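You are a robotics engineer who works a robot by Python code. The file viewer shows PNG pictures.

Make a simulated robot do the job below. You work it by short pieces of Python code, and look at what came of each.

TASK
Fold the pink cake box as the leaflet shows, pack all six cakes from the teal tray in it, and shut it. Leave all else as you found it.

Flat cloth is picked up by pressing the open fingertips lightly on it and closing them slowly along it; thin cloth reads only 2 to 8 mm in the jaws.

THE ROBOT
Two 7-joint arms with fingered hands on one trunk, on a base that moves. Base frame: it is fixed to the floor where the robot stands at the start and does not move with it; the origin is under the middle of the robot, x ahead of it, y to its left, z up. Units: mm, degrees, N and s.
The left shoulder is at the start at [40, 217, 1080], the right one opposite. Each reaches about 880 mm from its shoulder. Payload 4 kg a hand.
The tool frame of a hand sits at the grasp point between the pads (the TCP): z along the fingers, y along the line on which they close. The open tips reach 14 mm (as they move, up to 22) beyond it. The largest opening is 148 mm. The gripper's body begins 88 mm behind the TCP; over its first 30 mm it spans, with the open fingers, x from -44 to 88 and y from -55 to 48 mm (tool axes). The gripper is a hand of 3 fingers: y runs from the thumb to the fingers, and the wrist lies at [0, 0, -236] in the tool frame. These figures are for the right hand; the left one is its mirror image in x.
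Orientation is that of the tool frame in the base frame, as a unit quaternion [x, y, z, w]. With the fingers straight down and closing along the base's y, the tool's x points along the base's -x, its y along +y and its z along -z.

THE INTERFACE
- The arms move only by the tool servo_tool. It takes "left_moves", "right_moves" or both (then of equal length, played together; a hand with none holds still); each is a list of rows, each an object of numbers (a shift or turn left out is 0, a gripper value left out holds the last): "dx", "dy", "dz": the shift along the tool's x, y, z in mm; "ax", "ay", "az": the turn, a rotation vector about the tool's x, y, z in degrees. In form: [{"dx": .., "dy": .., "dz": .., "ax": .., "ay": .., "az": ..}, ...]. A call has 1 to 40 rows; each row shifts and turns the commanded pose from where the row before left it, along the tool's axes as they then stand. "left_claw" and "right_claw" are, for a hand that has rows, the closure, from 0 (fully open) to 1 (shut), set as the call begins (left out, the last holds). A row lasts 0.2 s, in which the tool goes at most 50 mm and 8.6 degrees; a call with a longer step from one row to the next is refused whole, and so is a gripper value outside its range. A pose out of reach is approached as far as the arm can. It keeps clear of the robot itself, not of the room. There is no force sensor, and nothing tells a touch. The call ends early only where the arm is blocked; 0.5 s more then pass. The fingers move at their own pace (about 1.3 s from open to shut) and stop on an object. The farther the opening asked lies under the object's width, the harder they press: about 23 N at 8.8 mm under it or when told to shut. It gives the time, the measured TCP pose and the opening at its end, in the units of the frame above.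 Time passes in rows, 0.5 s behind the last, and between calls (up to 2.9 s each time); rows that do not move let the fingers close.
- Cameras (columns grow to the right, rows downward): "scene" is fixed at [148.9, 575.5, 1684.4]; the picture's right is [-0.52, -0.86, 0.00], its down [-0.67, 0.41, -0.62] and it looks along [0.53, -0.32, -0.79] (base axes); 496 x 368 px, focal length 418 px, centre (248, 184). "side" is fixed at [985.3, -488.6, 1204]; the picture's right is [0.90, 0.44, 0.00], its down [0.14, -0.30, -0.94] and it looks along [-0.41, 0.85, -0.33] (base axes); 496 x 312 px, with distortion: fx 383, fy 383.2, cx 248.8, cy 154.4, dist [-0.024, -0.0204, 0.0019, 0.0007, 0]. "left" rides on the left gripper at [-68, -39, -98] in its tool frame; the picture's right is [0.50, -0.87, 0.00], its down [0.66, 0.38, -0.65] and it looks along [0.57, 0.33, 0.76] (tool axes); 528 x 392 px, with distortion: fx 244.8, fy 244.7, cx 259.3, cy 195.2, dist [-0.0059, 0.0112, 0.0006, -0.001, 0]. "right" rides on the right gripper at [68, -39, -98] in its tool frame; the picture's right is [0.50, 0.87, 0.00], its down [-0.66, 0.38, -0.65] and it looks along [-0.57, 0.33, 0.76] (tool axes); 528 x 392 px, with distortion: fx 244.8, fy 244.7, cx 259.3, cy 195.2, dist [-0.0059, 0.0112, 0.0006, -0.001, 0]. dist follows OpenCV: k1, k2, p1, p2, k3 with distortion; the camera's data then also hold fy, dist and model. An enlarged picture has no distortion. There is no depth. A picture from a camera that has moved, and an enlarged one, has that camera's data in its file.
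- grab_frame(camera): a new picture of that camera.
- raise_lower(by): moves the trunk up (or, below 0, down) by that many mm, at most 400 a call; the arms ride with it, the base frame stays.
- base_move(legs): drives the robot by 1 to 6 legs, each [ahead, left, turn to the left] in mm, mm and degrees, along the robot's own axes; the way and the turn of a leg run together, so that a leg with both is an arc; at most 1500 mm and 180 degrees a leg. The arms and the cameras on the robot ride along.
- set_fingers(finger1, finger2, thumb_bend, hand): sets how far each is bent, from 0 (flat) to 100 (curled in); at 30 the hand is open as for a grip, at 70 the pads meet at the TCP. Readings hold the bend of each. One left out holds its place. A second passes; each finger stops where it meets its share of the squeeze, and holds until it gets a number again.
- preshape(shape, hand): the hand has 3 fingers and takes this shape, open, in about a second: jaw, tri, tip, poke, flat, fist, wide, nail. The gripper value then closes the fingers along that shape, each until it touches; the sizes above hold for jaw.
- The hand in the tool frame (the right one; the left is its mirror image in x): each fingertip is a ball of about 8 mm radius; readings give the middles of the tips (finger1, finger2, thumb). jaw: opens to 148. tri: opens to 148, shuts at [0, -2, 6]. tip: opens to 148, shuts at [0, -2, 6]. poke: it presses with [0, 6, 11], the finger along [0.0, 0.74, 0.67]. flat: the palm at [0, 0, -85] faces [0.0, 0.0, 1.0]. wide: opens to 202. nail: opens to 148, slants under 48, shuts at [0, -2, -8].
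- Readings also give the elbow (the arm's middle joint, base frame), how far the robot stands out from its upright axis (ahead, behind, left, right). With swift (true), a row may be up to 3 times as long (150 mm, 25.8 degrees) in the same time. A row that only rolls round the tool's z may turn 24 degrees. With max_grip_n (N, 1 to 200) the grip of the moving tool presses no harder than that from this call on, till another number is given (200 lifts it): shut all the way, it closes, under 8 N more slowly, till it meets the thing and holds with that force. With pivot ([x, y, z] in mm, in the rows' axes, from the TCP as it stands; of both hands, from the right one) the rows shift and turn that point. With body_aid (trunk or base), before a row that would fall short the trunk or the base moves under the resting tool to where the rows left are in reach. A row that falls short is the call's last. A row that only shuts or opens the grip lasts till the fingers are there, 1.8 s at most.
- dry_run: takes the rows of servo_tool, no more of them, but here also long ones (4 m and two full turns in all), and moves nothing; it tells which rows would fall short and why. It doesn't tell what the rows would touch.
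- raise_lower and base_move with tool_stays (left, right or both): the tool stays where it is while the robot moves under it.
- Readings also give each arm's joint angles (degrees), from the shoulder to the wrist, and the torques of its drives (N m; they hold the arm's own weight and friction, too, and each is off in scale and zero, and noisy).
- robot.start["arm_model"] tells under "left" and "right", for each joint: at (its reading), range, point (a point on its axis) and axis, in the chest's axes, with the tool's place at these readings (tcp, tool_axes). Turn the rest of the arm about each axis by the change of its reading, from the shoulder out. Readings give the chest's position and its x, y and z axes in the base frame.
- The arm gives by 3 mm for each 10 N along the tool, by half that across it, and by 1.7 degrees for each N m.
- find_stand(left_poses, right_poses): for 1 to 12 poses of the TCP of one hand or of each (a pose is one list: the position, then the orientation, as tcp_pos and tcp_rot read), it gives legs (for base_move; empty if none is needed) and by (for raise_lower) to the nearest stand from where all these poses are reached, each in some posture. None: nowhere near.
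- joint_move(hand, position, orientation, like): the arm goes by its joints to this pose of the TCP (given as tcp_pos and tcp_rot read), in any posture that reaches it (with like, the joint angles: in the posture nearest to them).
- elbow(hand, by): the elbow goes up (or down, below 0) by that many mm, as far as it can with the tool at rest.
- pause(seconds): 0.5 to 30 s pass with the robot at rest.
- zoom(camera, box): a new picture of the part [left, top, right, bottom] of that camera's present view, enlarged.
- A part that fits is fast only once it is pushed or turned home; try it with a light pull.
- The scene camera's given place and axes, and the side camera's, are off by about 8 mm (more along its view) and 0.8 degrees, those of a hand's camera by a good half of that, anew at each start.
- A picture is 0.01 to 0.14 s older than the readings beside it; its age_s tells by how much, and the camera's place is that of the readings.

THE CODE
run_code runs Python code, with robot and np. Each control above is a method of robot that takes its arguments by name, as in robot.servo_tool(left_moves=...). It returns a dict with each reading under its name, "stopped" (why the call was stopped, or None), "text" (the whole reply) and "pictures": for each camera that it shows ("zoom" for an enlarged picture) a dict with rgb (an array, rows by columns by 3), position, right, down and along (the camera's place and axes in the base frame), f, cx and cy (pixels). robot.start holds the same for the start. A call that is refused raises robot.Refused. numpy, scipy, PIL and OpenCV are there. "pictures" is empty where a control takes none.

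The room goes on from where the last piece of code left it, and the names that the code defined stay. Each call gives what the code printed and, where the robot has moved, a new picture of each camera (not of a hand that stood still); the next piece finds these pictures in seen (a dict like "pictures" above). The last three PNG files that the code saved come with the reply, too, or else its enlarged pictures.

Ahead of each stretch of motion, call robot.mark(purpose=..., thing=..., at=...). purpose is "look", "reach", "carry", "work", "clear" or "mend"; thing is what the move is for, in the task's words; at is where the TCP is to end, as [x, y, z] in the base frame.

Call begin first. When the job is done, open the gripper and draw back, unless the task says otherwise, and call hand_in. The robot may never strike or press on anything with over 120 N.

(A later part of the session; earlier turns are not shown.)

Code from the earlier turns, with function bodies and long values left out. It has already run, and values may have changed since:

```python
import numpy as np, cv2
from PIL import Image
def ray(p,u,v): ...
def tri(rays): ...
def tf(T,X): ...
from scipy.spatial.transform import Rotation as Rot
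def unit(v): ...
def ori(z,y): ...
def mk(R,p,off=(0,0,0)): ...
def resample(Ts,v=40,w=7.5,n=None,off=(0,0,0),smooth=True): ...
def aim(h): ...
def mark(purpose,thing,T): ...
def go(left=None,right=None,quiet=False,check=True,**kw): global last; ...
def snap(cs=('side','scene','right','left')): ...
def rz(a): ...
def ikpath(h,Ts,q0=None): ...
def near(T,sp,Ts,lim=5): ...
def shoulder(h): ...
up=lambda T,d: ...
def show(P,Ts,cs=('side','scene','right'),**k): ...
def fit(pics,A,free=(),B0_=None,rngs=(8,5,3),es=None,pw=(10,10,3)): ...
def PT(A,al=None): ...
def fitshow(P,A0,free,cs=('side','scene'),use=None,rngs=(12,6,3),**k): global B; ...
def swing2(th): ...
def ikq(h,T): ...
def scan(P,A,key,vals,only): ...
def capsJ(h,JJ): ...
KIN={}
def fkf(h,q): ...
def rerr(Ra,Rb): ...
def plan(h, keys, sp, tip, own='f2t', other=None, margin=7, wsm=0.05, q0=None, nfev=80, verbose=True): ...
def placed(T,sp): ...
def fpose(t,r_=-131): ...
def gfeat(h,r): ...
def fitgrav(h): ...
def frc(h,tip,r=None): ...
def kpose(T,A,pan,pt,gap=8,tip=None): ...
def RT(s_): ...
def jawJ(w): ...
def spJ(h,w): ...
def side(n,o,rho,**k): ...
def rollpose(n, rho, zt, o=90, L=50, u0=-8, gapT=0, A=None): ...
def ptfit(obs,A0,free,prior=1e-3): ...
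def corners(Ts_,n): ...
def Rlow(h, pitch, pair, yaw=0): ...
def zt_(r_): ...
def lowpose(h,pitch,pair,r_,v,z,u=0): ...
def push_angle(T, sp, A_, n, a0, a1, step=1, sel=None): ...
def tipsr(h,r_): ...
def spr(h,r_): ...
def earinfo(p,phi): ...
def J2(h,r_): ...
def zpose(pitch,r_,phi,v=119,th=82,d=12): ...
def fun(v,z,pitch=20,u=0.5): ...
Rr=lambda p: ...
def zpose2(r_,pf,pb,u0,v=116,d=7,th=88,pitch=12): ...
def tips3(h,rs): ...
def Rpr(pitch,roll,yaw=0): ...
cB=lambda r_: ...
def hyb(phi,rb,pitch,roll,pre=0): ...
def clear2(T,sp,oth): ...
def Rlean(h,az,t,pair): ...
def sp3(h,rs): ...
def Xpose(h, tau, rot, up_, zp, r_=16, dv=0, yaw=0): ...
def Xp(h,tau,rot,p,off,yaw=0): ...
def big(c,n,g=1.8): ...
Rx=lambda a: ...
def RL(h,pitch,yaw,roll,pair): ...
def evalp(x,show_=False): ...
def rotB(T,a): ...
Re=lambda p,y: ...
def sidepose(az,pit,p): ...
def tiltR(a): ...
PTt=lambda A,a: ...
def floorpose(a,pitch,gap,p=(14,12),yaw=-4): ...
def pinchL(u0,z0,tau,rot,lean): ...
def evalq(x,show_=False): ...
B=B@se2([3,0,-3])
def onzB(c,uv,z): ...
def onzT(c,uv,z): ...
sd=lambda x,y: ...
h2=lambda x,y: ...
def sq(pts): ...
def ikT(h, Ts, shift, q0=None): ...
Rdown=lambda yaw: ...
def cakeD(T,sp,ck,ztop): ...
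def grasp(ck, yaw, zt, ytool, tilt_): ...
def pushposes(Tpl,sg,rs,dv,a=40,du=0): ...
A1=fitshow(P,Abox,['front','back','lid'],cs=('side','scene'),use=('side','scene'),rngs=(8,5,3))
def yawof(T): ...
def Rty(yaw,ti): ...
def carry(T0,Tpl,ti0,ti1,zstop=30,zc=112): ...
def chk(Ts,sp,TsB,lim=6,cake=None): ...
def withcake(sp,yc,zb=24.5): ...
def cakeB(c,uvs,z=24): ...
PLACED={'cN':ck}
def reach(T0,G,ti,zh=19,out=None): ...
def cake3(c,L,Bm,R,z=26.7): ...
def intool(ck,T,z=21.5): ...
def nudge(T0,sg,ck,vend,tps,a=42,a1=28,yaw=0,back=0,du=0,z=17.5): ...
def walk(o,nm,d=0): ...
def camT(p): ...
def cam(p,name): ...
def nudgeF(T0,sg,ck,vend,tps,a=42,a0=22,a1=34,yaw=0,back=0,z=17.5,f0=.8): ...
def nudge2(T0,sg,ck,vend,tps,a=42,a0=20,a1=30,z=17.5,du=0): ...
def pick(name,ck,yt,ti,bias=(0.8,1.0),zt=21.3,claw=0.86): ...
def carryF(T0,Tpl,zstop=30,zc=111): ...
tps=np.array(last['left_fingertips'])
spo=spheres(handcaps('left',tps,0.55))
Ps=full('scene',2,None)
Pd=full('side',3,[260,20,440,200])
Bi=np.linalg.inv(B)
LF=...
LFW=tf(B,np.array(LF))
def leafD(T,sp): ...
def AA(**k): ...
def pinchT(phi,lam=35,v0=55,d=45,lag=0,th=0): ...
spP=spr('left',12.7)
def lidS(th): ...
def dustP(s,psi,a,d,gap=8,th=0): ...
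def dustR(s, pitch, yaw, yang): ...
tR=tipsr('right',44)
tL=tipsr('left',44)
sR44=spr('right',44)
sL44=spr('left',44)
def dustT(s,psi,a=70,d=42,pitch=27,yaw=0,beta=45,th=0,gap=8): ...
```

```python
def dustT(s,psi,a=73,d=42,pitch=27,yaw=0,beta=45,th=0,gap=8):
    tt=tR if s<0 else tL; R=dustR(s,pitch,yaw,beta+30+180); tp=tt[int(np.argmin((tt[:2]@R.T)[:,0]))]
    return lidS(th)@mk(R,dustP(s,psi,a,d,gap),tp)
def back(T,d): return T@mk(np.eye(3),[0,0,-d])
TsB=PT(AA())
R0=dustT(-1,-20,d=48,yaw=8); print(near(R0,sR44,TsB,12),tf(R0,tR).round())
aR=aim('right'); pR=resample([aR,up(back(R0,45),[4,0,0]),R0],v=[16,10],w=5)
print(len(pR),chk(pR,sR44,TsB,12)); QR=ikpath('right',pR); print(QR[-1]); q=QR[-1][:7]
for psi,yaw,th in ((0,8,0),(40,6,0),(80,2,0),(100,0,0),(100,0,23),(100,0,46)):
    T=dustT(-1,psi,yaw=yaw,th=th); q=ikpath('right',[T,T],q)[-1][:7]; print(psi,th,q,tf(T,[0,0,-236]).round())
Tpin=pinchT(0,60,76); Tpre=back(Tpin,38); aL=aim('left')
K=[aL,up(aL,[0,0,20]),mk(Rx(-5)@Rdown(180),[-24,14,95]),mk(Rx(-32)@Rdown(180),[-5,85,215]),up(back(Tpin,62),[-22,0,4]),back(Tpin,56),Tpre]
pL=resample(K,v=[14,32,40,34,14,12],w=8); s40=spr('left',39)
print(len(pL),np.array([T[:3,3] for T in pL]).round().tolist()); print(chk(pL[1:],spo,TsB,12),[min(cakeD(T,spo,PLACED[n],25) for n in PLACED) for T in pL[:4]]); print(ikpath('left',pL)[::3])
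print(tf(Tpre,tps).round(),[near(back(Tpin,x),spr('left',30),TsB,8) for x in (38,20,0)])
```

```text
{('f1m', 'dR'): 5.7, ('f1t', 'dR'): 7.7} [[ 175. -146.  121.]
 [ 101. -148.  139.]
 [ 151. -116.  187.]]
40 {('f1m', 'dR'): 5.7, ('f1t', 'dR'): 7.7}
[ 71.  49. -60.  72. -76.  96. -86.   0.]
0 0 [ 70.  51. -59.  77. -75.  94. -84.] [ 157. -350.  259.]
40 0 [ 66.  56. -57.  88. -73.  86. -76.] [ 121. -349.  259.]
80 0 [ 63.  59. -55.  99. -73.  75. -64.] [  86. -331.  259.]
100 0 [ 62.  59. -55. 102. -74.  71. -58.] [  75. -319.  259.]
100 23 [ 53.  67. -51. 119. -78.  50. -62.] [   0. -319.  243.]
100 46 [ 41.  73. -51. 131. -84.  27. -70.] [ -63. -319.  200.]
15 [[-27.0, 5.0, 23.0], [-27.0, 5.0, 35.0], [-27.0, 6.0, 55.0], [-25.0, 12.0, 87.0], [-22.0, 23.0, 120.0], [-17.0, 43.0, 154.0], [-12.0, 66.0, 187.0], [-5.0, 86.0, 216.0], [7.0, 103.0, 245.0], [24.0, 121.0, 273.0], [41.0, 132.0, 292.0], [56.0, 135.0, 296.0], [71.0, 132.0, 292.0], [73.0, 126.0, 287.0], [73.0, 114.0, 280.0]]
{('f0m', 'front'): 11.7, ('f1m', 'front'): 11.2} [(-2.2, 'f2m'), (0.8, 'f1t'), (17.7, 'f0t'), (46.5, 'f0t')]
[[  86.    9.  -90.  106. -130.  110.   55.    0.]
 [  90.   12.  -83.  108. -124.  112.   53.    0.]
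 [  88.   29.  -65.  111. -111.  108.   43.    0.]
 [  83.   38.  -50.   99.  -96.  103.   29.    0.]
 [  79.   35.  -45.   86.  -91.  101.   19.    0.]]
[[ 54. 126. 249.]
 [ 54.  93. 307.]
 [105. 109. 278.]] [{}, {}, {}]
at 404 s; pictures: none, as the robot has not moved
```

```python
def dustT(s,psi,a=73,d=42,pitch=27,yaw=0,beta=45,th=0,gap=8):
    tt=tR if s<0 else tL; R=dustR(s,pitch,yaw,beta+(90 if s<0 else 210)); tp=tt[int(np.argmin((tt[:2]@R.T)[:,0]))]
    return lidS(th)@mk(R,dustP(s,psi,a,d,gap),tp)
R0=dustT(-1,-20,d=48,yaw=8); print(near(R0,sR44,TsB,12),tf(R0,tR).round())
aR=aim('right'); pR=resample([aR,up(back(R0,45),[4,0,0]),R0],v=[16,10],w=6)
print(len(pR),chk(pR,sR44,TsB,12)); QR=ikpath('right',pR); print(QR[-1]); q=QR[-1][:7]
for psi,yaw,th in ((0,8,0),(40,6,0),(80,2,0),(100,0,0),(100,0,23),(100,0,46)):
    T=dustT(-1,psi,yaw=yaw,th=th); q=ikpath('right',[T,T],q)[-1][:7]; print(psi,th,q,tf(T,[0,0,-236]).round(),'cam',tf(T,[68,-39,-98]).round(),near(T,sR44,PT(AA(lid=th,dR=psi,tuck=58)),7))
```

```text
{('f0m', 'dR'): 5.7, ('f0t', 'dR'): 7.7} [[ 101. -148.  139.]
 [ 151. -116.  187.]
 [ 175. -146.  121.]]
15 {('f0m', 'dR'): 5.7, ('f0t', 'dR'): 7.7}
[ 75.  50. -68.  72. -70.  93.  32.   0.]
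0 0 [ 74.  52. -67.  77. -69.  90.  35.] [ 157. -350.  259.] cam [ 124. -266.  129.] {('f0m', 'dR'): -9.5, ('f0t', 'dR'): -7.5}
40 0 [ 71.  57. -65.  88. -67.  82.  43.] [ 121. -349.  259.] cam [  91. -263.  129.] {('f0m', 'dR'): 2.6, ('f0t', 'dR'): 0.0}
80 0 [ 69.  60. -64.  99. -67.  71.  54.] [  86. -331.  259.] cam [  63. -244.  129.] {('f1m', 'lid'): 5.0, ('f1t', 'lid'): 3.8, ('f0t', 'dR'): 0.0, ('f1m', 'dR'): 5.0, ('f1t', 'dR'): 6.1}
100 0 [ 69.  60. -64. 102. -68.  66.  60.] [  75. -319.  259.] cam [  55. -230.  129.] {('f1m', 'lid'): 2.2, ('f1t', 'lid'): 1.4, ('f1m', 'tuck'): 3.0, ('f0t', 'dR'): 0.0, ('f1m', 'dR'): 3.8}
100 23 [ 61.  69. -62. 119. -73.  45.  56.] [   0. -319.  243.] cam [  32. -230.  116.] {('f1m', 'lid'): 2.2, ('f1t', 'lid'): 1.4, ('f1m', 'tuck'): 3.0, ('f0t', 'dR'): 0.0, ('f1m', 'dR'): 3.8}
100 46 [ 51.  75. -63. 131. -80.  22.  48.] [ -63. -319.  200.] cam [  16. -230.   95.] {('f1m', 'lid'): 2.2, ('f1t', 'lid'): 1.4, ('f1m', 'tuck'): 3.0, ('f0t', 'dR'): 0.0, ('f1m', 'dR'): 3.8, ('f0m', 'oR'): 5.6, ('f0m', 'sR'): 5.6}
at 404 s; pictures: none, as the robot has not moved
```

```python
pL=resample(K,v=[14,32,40,34,14,12],w=8,n=16); pR=resample([aR,up(back(R0,45),[4,0,0]),R0],v=[16,10],w=6,n=16)
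mark('reach','tuck flap of the lid',Tpre)
go(left=pL,right=pR,right_claw=0.513)
P=snap(); 
for k in ('left','right','scene'): Image.fromarray(np.clip(P[k]['rgb']*1.2,0,255).astype(np.uint8)).save(k+'.png')
```

```text
t 407.8
left tcp [ 72.6 114.2 283.2] off aim [-0.4  0.1  2.7] [ 0.2 -0.  -0.1] w 46.4 bend [53.0, 53.0, 57.0]
   tips [[53.7, 125.9, 251.3], [53.2, 92.8, 309.9], [104.6, 109.5, 280.3]] q [78.0, 33.9, -45.3, 88.9, -91.4, 98.0, 21.7] 
   tq [16.3, 1.02, 6.02, 1.68, 0.36, -0.25, 0.0] tool tips [[-33.4, 18.9, 6.0], [33.9, 19.4, 5.1], [-0.2, -32.0, 5.6]]
right tcp [ 143.9 -142.2  152.5] off aim [ 0.4 -0.1  0.6] [ 0.3 -0.   0.5] w 71.3 bend [50.0, 51.0, 51.0]
   tips [[101.9, -147.9, 139.8], [150.7, -116.4, 188.2], [175.6, -145.3, 121.7]] q [74.8, 50.4, -66.8, 72.7, -70.3, 93.5, 31.8] 
   tq [17.19, 3.4, 6.64, 0.97, 1.02, 0.13, -0.14] tool tips [[37.8, 22.2, 6.2], [-37.8, 22.8, 5.9], [0.1, -43.8, 6.9]]
at 408 s; pictures: scene, right, left, side, left.png, right.png, scene.png
```

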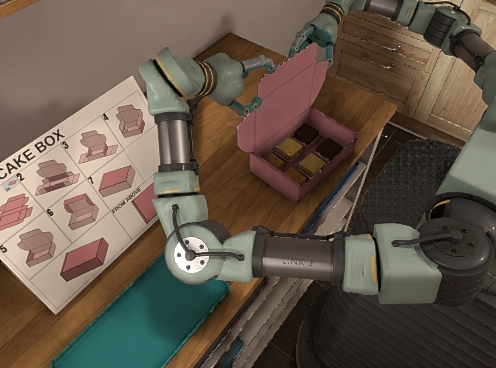

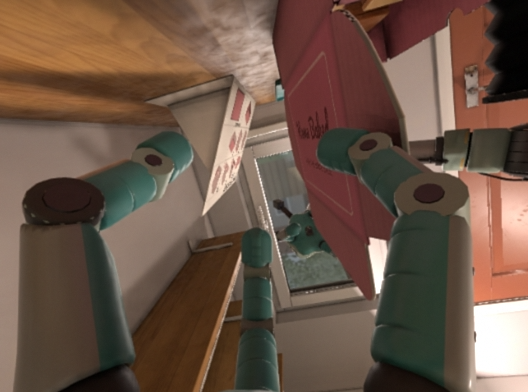

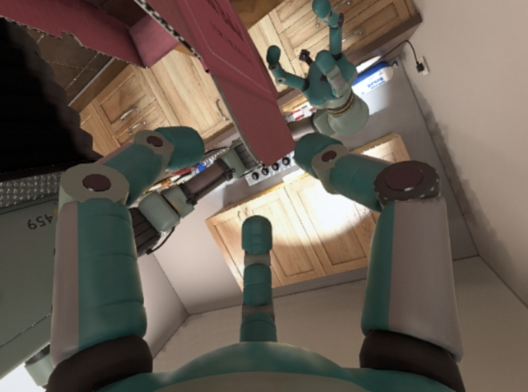

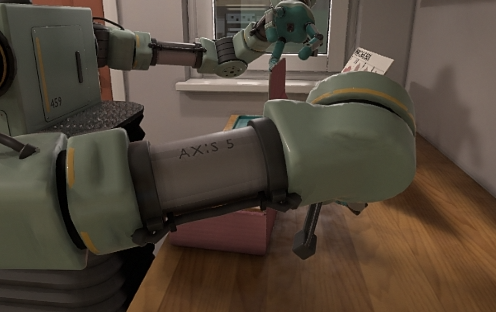

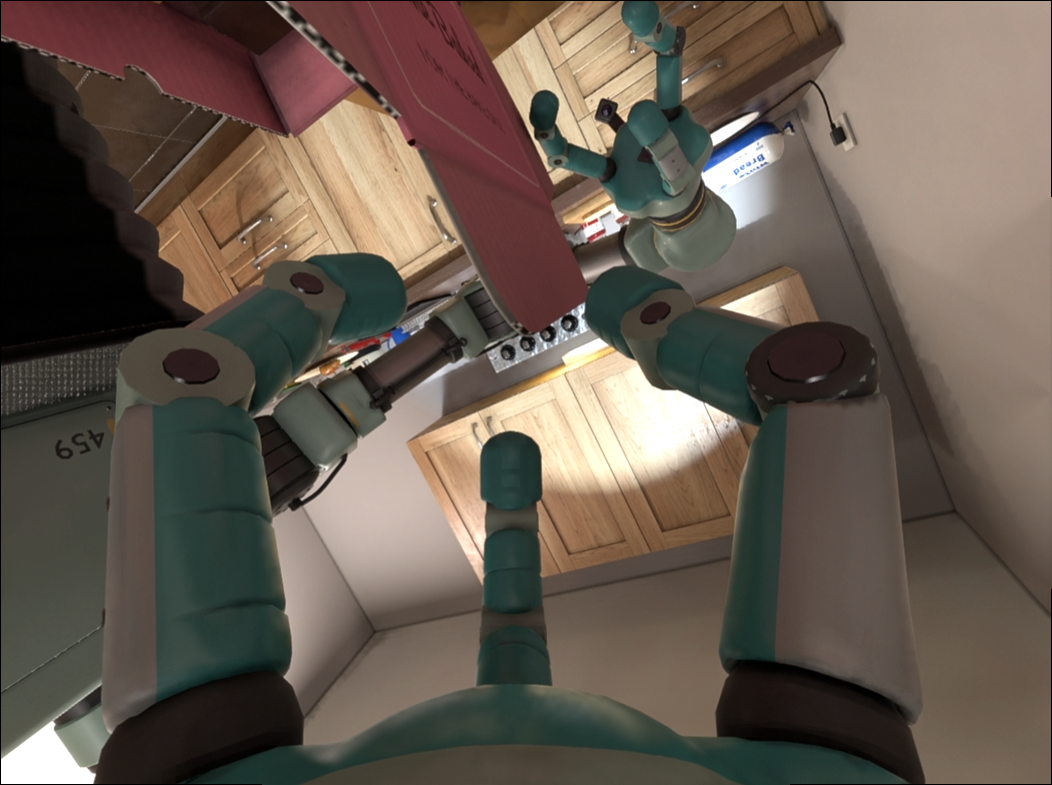

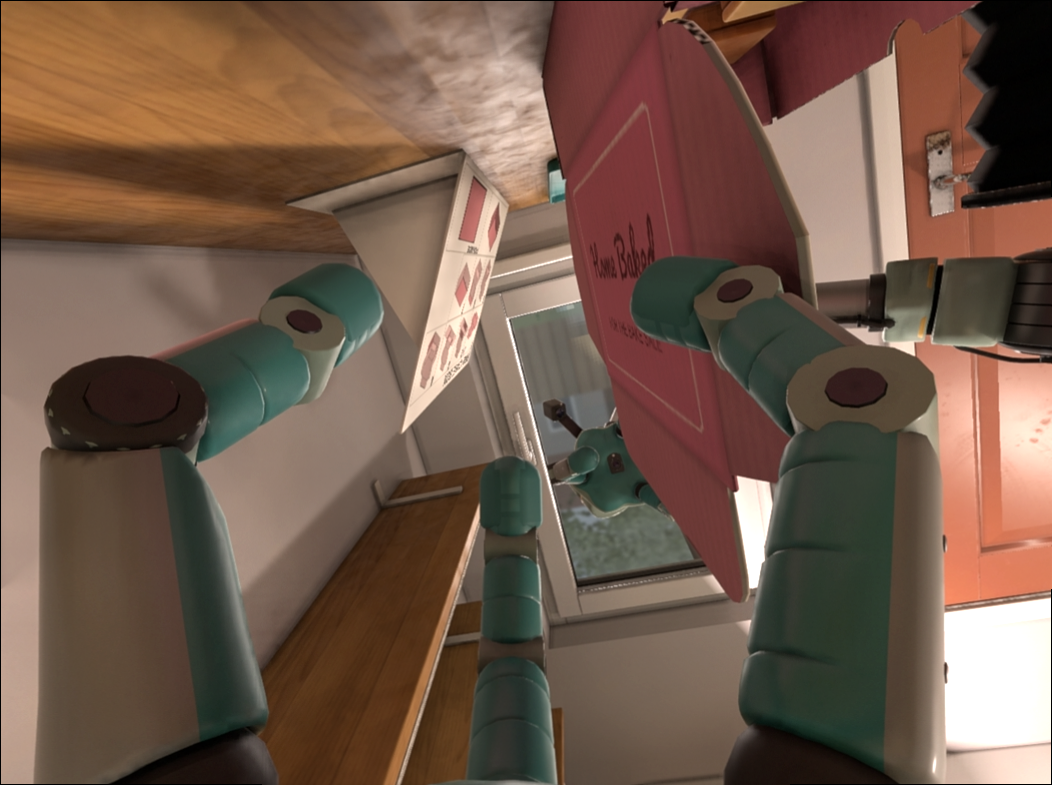

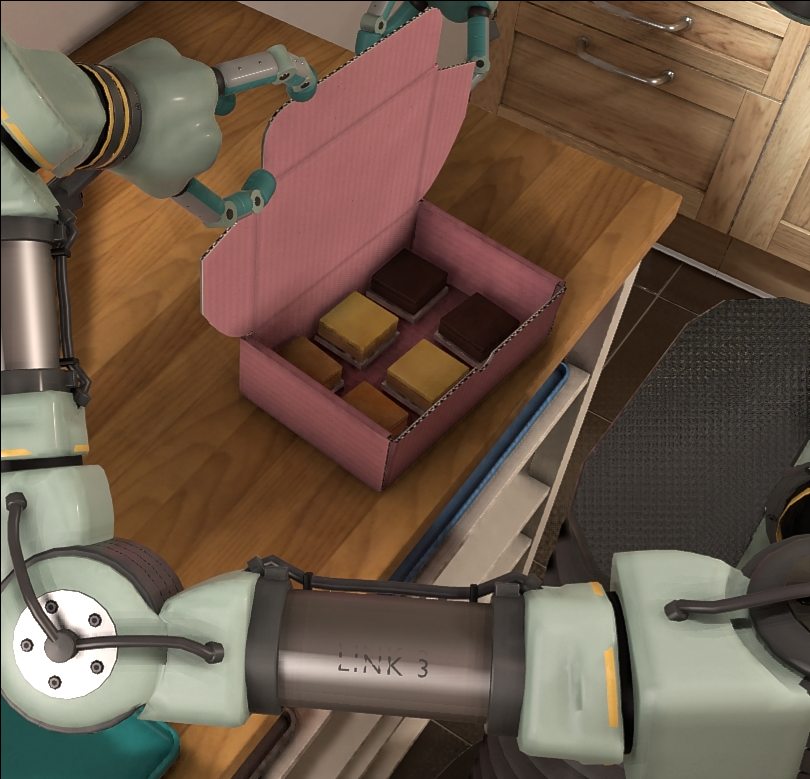

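```python
show(P,PT(AA(lid=-0.4,back=90.3)),('left','right','side'))
```

```text
at 408 s; pictures: a.png, b.png, c.png
```

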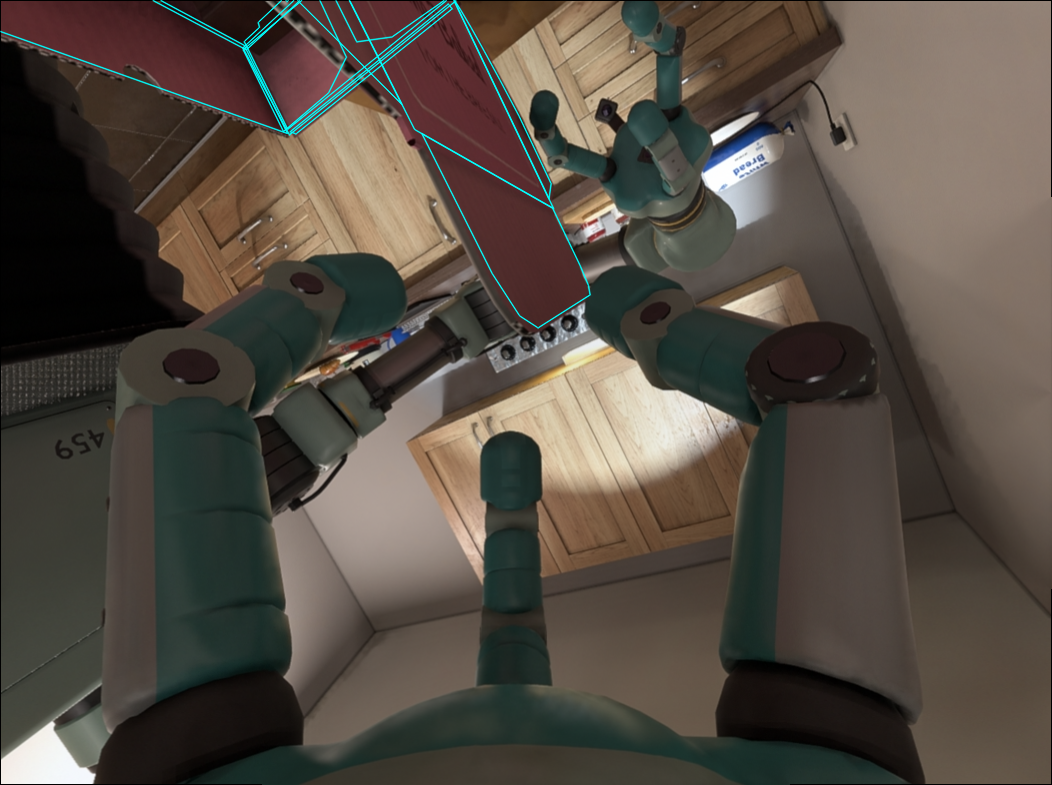

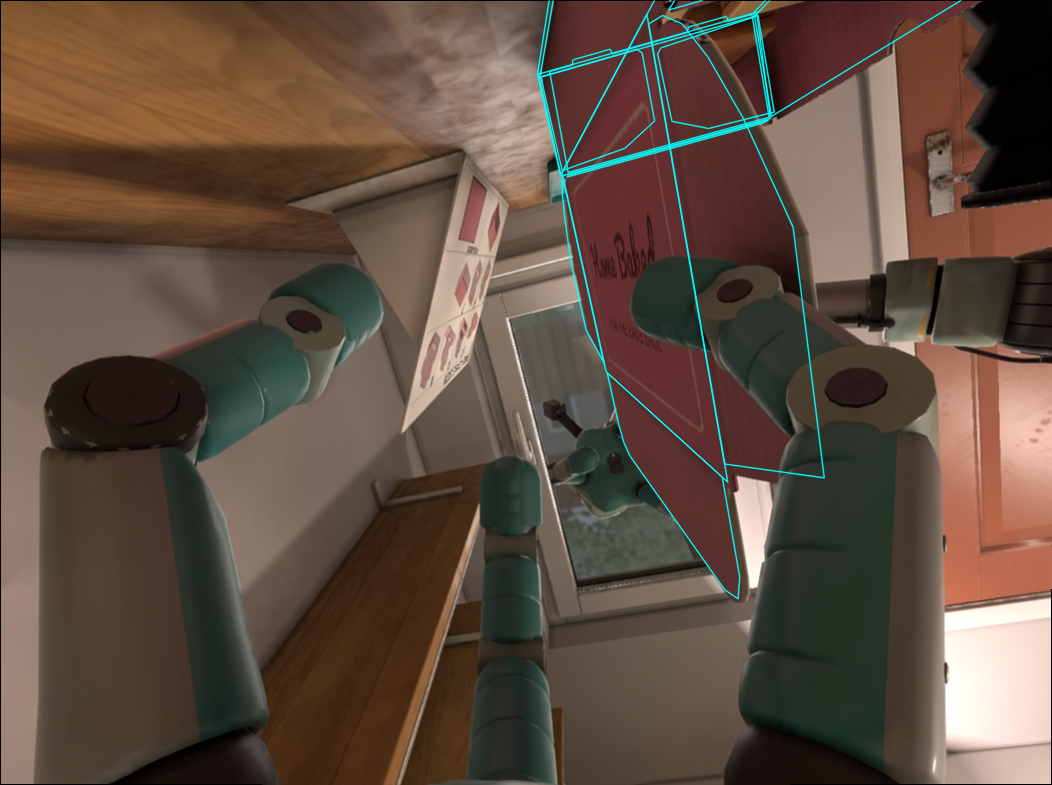

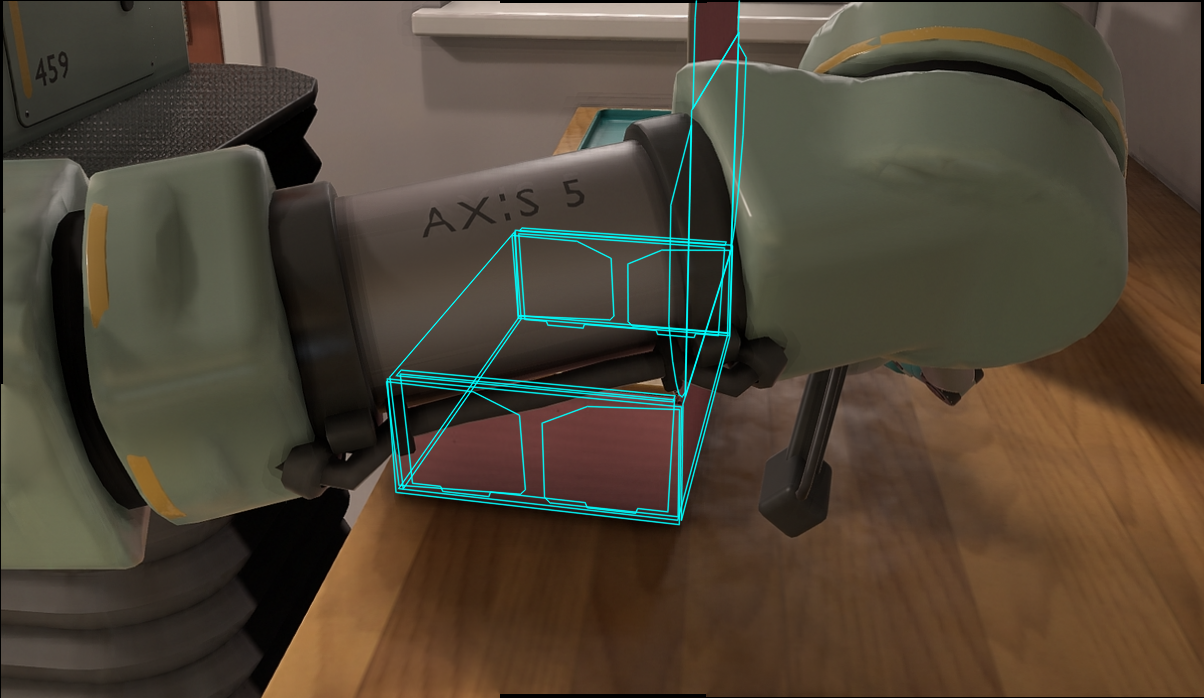

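```python
Tpin=up(pinchT(0,60,76,d=43.5),[-0.5,0,-1.5])
mark('reach','tuck flap of the lid',Tpin)
go(left=resample([aim('left'),Tpin],v=12),left_claw=0.72,quiet=True)
mark('work','tuck flap of the lid',Tpin)
go(left=[Tpin,Tpin],left_claw=1.0,max_grip_n=8)
P=snap(('left','right','scene')); show(P,PT(AA()),('left','right','scene'))
```

```text
t 411.1
left tcp [ 70.6  81.8 260.4] off aim [-1.9  0.6  1.9] [ 0.  -0.1 -0.2] w 3.0 bend [67.0, 69.0, 69.0]
   tips [[63.8, 81.9, 248.1], [66.0, 72.8, 262.8], [82.0, 75.5, 256.8]] q [75.4, 30.8, -45.1, 91.7, -94.1, 94.5, 25.7] 
   tq [16.92, 0.98, 6.14, 1.21, 0.3, -0.18, -0.07] tool tips [[-10.7, 6.9, 6.1], [6.6, 4.6, 6.6], [0.0, -11.4, 7.2]]
at 411 s; pictures: scene, left, side, a.png, b.png, c.png
```

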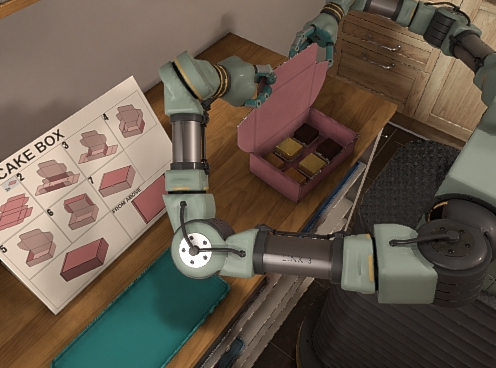

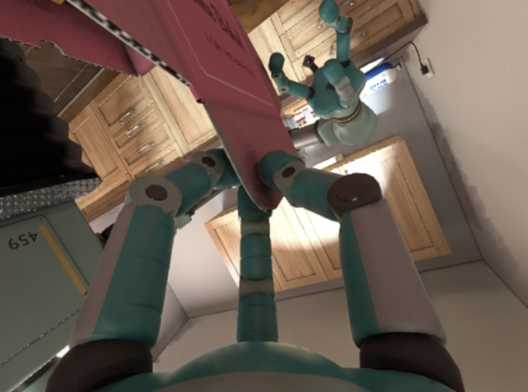

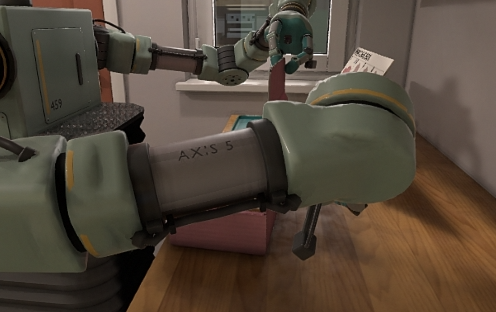

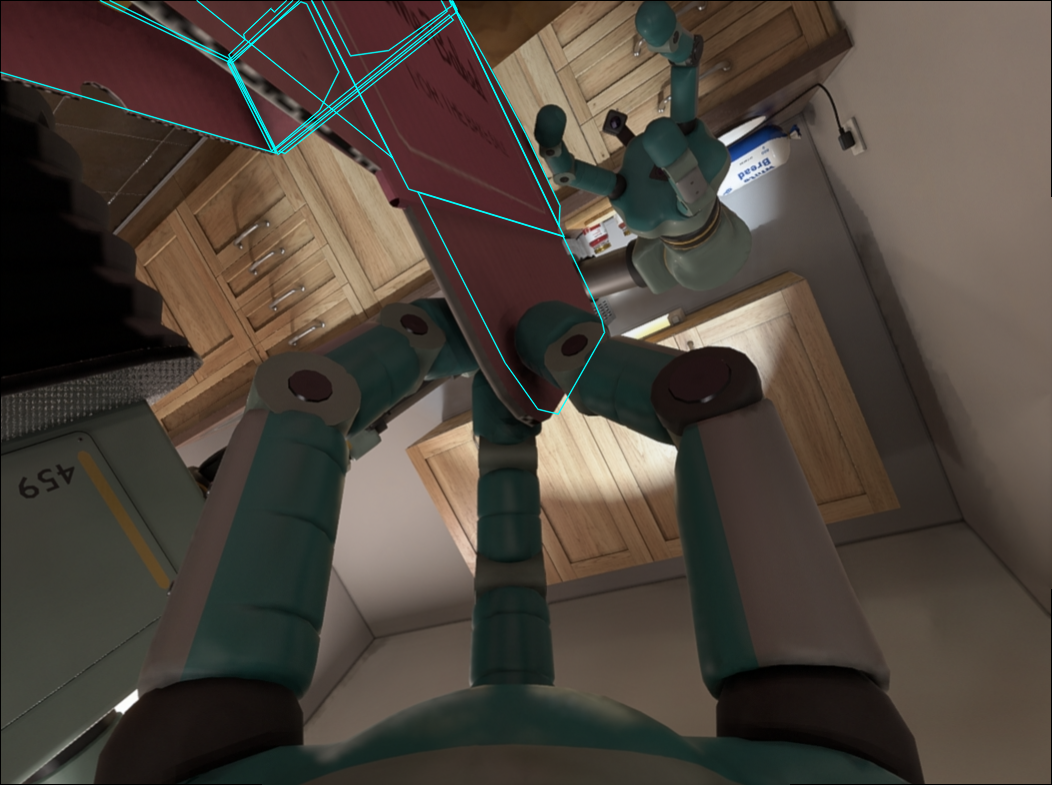

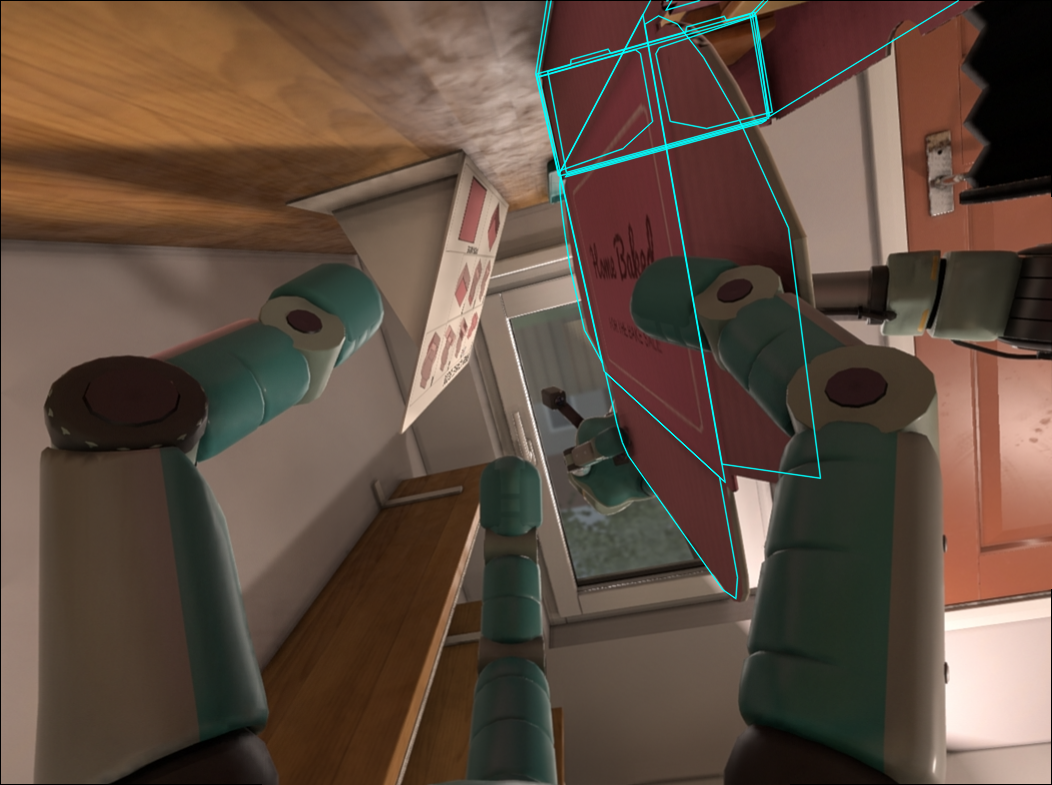

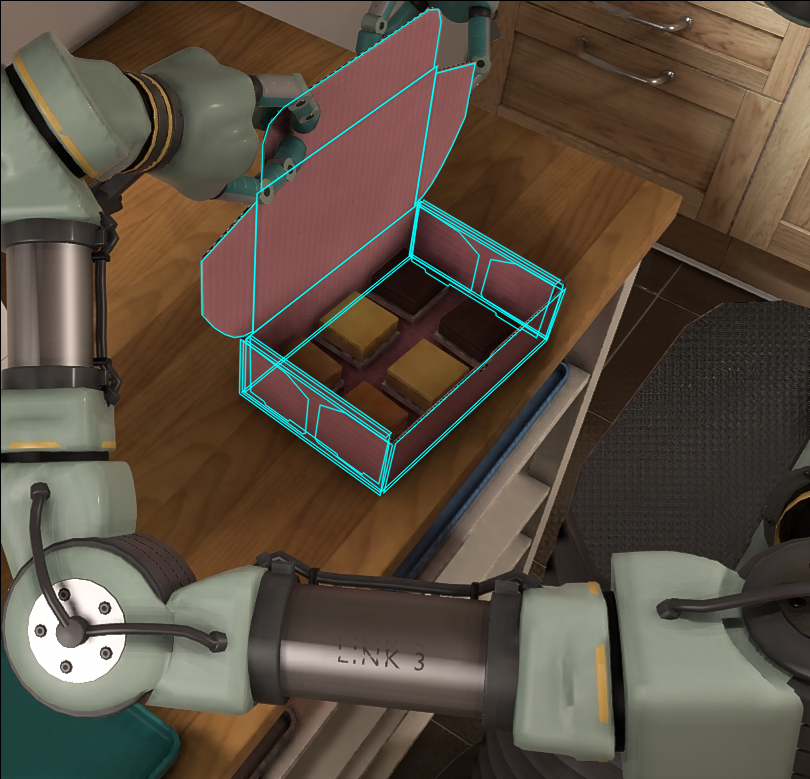

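```python
Hc=np.array([75.5,0,212.7]); Tpin0=aim('left'); pp=tf(Tpin0,[0,-3,6])
def Ry(a): return Rot.from_euler('y',a,degrees=True).as_matrix()
def tuckT(phi,lag=12):
    p=Hc+Ry(-phi)@(pp-Hc); return mk(Ry(-phi+lag*(phi/110)**2)@Tpin0[:3,:3],p,[0,-3,6])
path=[tuckT(p) for p in (0,4,10,17,24,31,38,45)]
mark('work','tuck flap of the lid',tuckT(110))
go(left=path)
P=snap(('left','right','scene')); show(P,PT(AA(tuck=45)),('left','right','scene'))
```

```text
t 413.1
left tcp [ 37.5  81.9 248.9] off aim [-3.5  0.7  5.8] [-0.1 -0.3 -0. ] w 4.1 bend [72.0, 71.0, 69.0]
   tips [[36.8, 81.4, 242.0], [34.1, 74.2, 252.5], [48.8, 75.9, 255.2]] q [61.9, 39.6, -38.4, 120.6, -108.1, 70.0, 18.7] 
   tq [9.07, 5.21, 2.51, -0.45, -0.79, 1.1, -0.12] tool tips [[-3.7, 5.2, 2.7], [8.1, 0.0, 4.2], [0.2, -12.5, 6.8]]
at 413 s; pictures: scene, left, side, a.png, b.png, c.png
```

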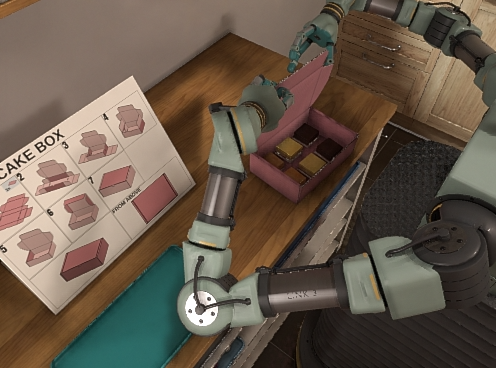

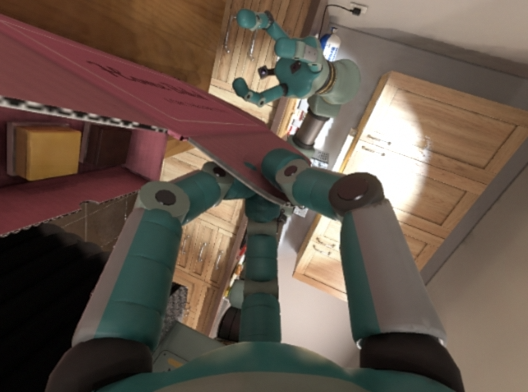

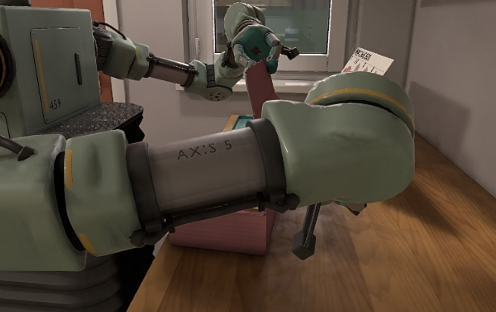

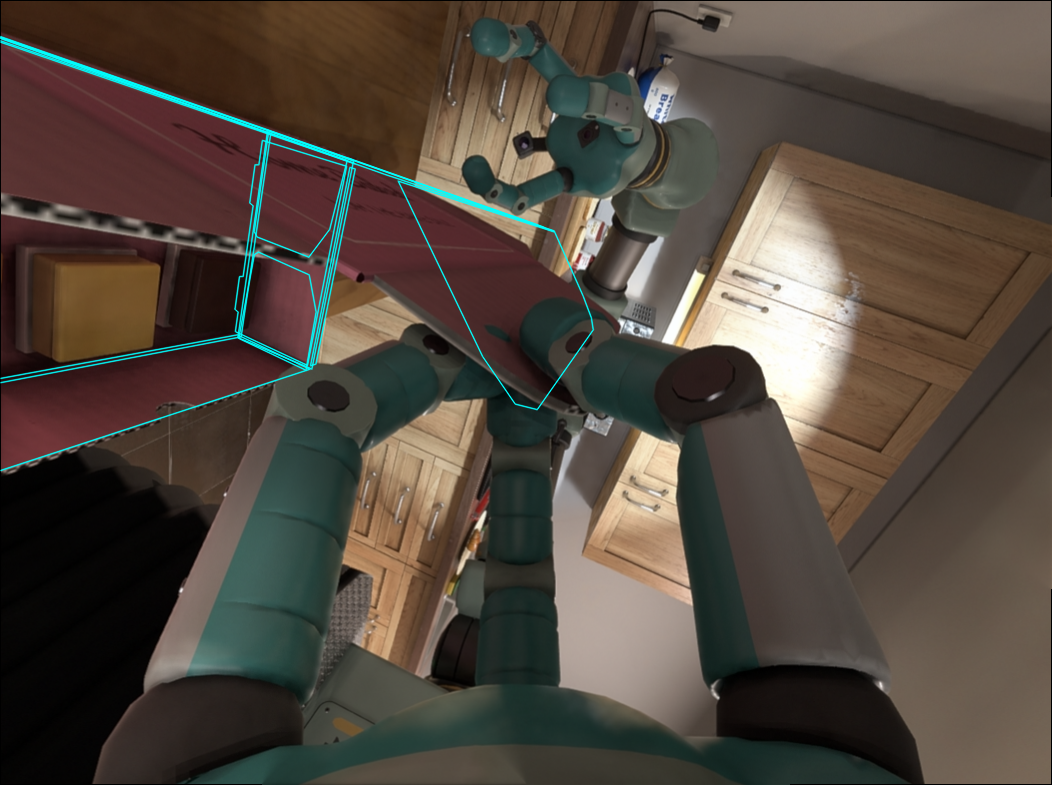

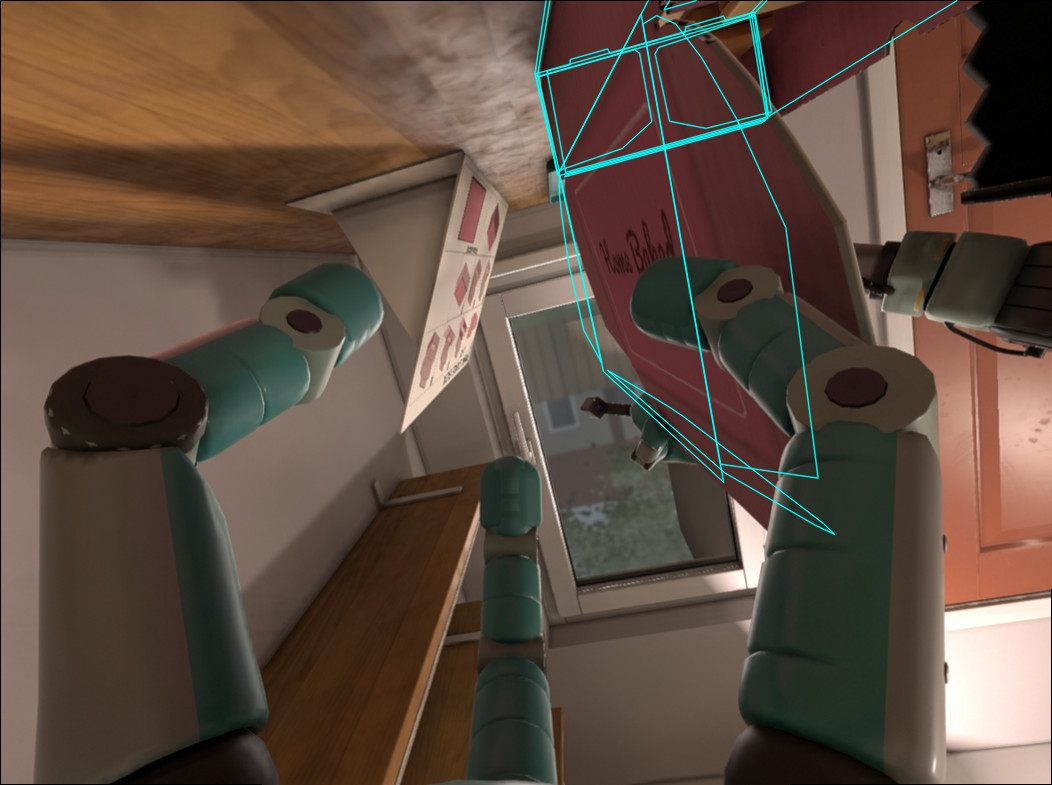

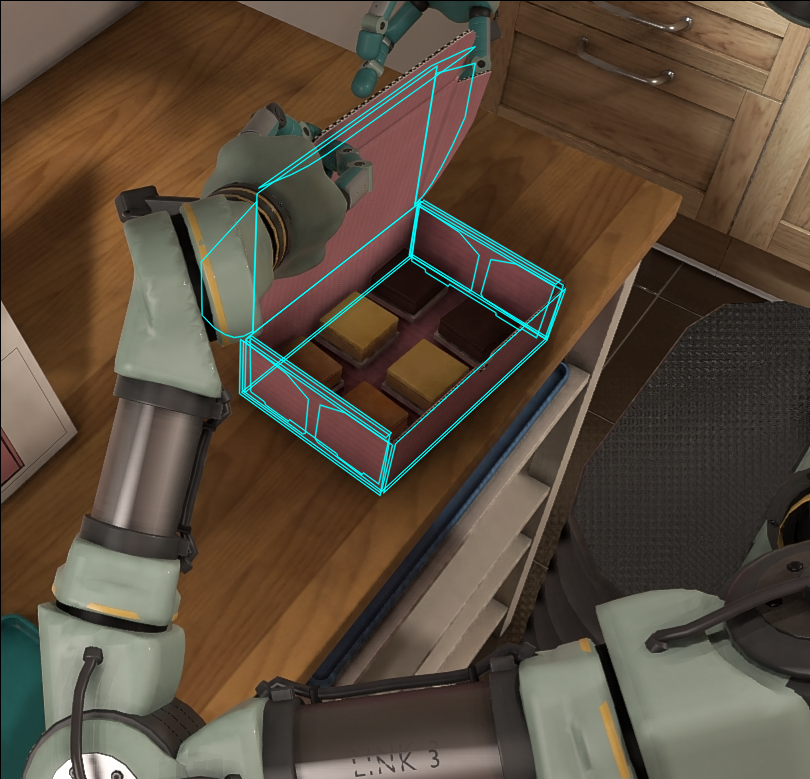

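```python
print(frc('left',[0,-3,6]))
Bs=B.copy(); P=snap()
Bn,A=fit([P[c] for c in P],AA(lid=7.5,tuck=13),free=['lid','tuck','back','dL','dR'],rngs=(12,6,3)); print(A, (np.linalg.inv(Bs)@Bn).round(2))
show(P,PT(A),('left','right','side'))
```

```text
[-1.5 -1.9  9.5]
box on table [-50.7 -22.6] -6.05 [(15, 1.14), (90, 0.63), (9, 2.28), (46, 0.85)] {'back': 90.1, 'lid': 8.5, 'front': 87.6, 'eFR': 90, 'eBR': 90, 'eFL': 90, 'eBL': 90, 'oR': 90, 'sR': 90, 'iR': 90, 'oL': 90, 'sL': 90, 'iL': 90, 'tuck': 3.5, 'dL': -1.1, 'dR': -4.6}
{'back': 90.1, 'lid': 8.5, 'front': 87.6, 'eFR': 90, 'eBR': 90, 'eFL': 90, 'eBL': 90, 'oR': 90, 'sR': 90, 'iR': 90, 'oL': 90, 'sL': 90, 'iL': 90, 'tuck': 3.5, 'dL': -1.1, 'dR': -4.6} [[ 1.   -0.01  0.   -0.53]
 [ 0.01  1.    0.   -9.99]
 [ 0.    0.    1.    0.  ]
 [ 0.    0.    0.    1.  ]]
at 413 s; pictures: a.png, b.png, c.png
```

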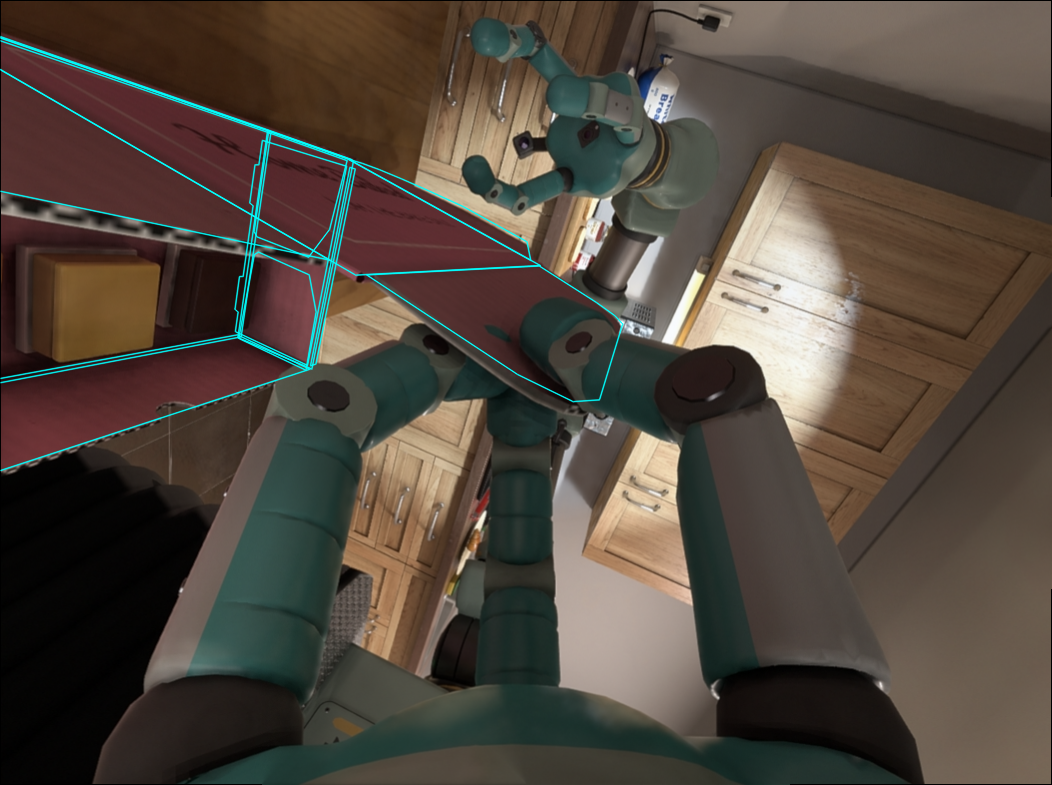

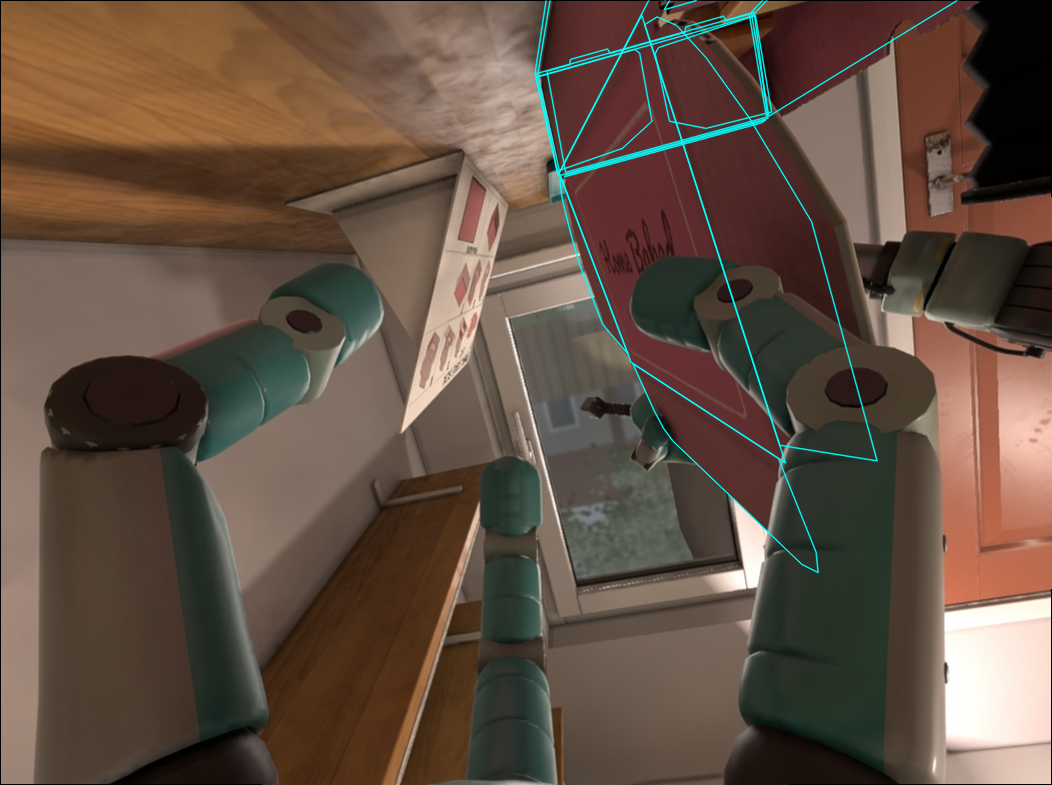

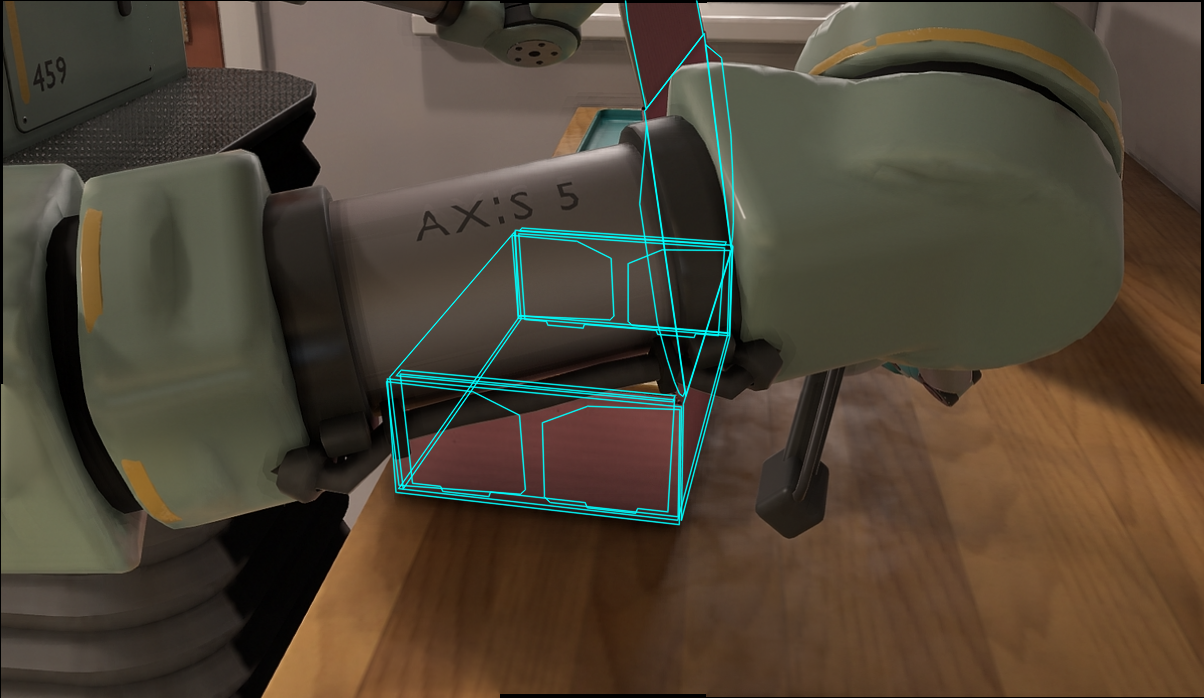

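```python
T=aim('left')
go(left=[T,T],left_claw=1.0,max_grip_n=22); print(frc('left',[0,-3,6]))
P=snap(); show(P,PT(AA(lid=4,tuck=30)),('left','right','scene'))
```

```text
t 414.0
left tcp [ 37.3  81.8 248.4] off aim [-3.7  0.6  5.3] [-0.1 -0.4 -0.1] w 4.1 bend [72.0, 71.0, 69.0]
   tips [[36.3, 80.3, 243.8], [34.2, 74.4, 251.6], [48.6, 75.8, 254.7]] q [61.9, 39.6, -38.4, 120.5, -107.9, 70.1, 18.4] 
   tq [10.64, 5.2, 2.44, -0.66, -0.72, 1.11, 0.0] tool tips [[-1.6, 3.9, 2.6], [7.5, 0.1, 4.2], [0.2, -12.5, 6.8]]
[-1.3 -2.3  8.8]
at 414 s; pictures: scene, side, a.png, b.png, c.png
```

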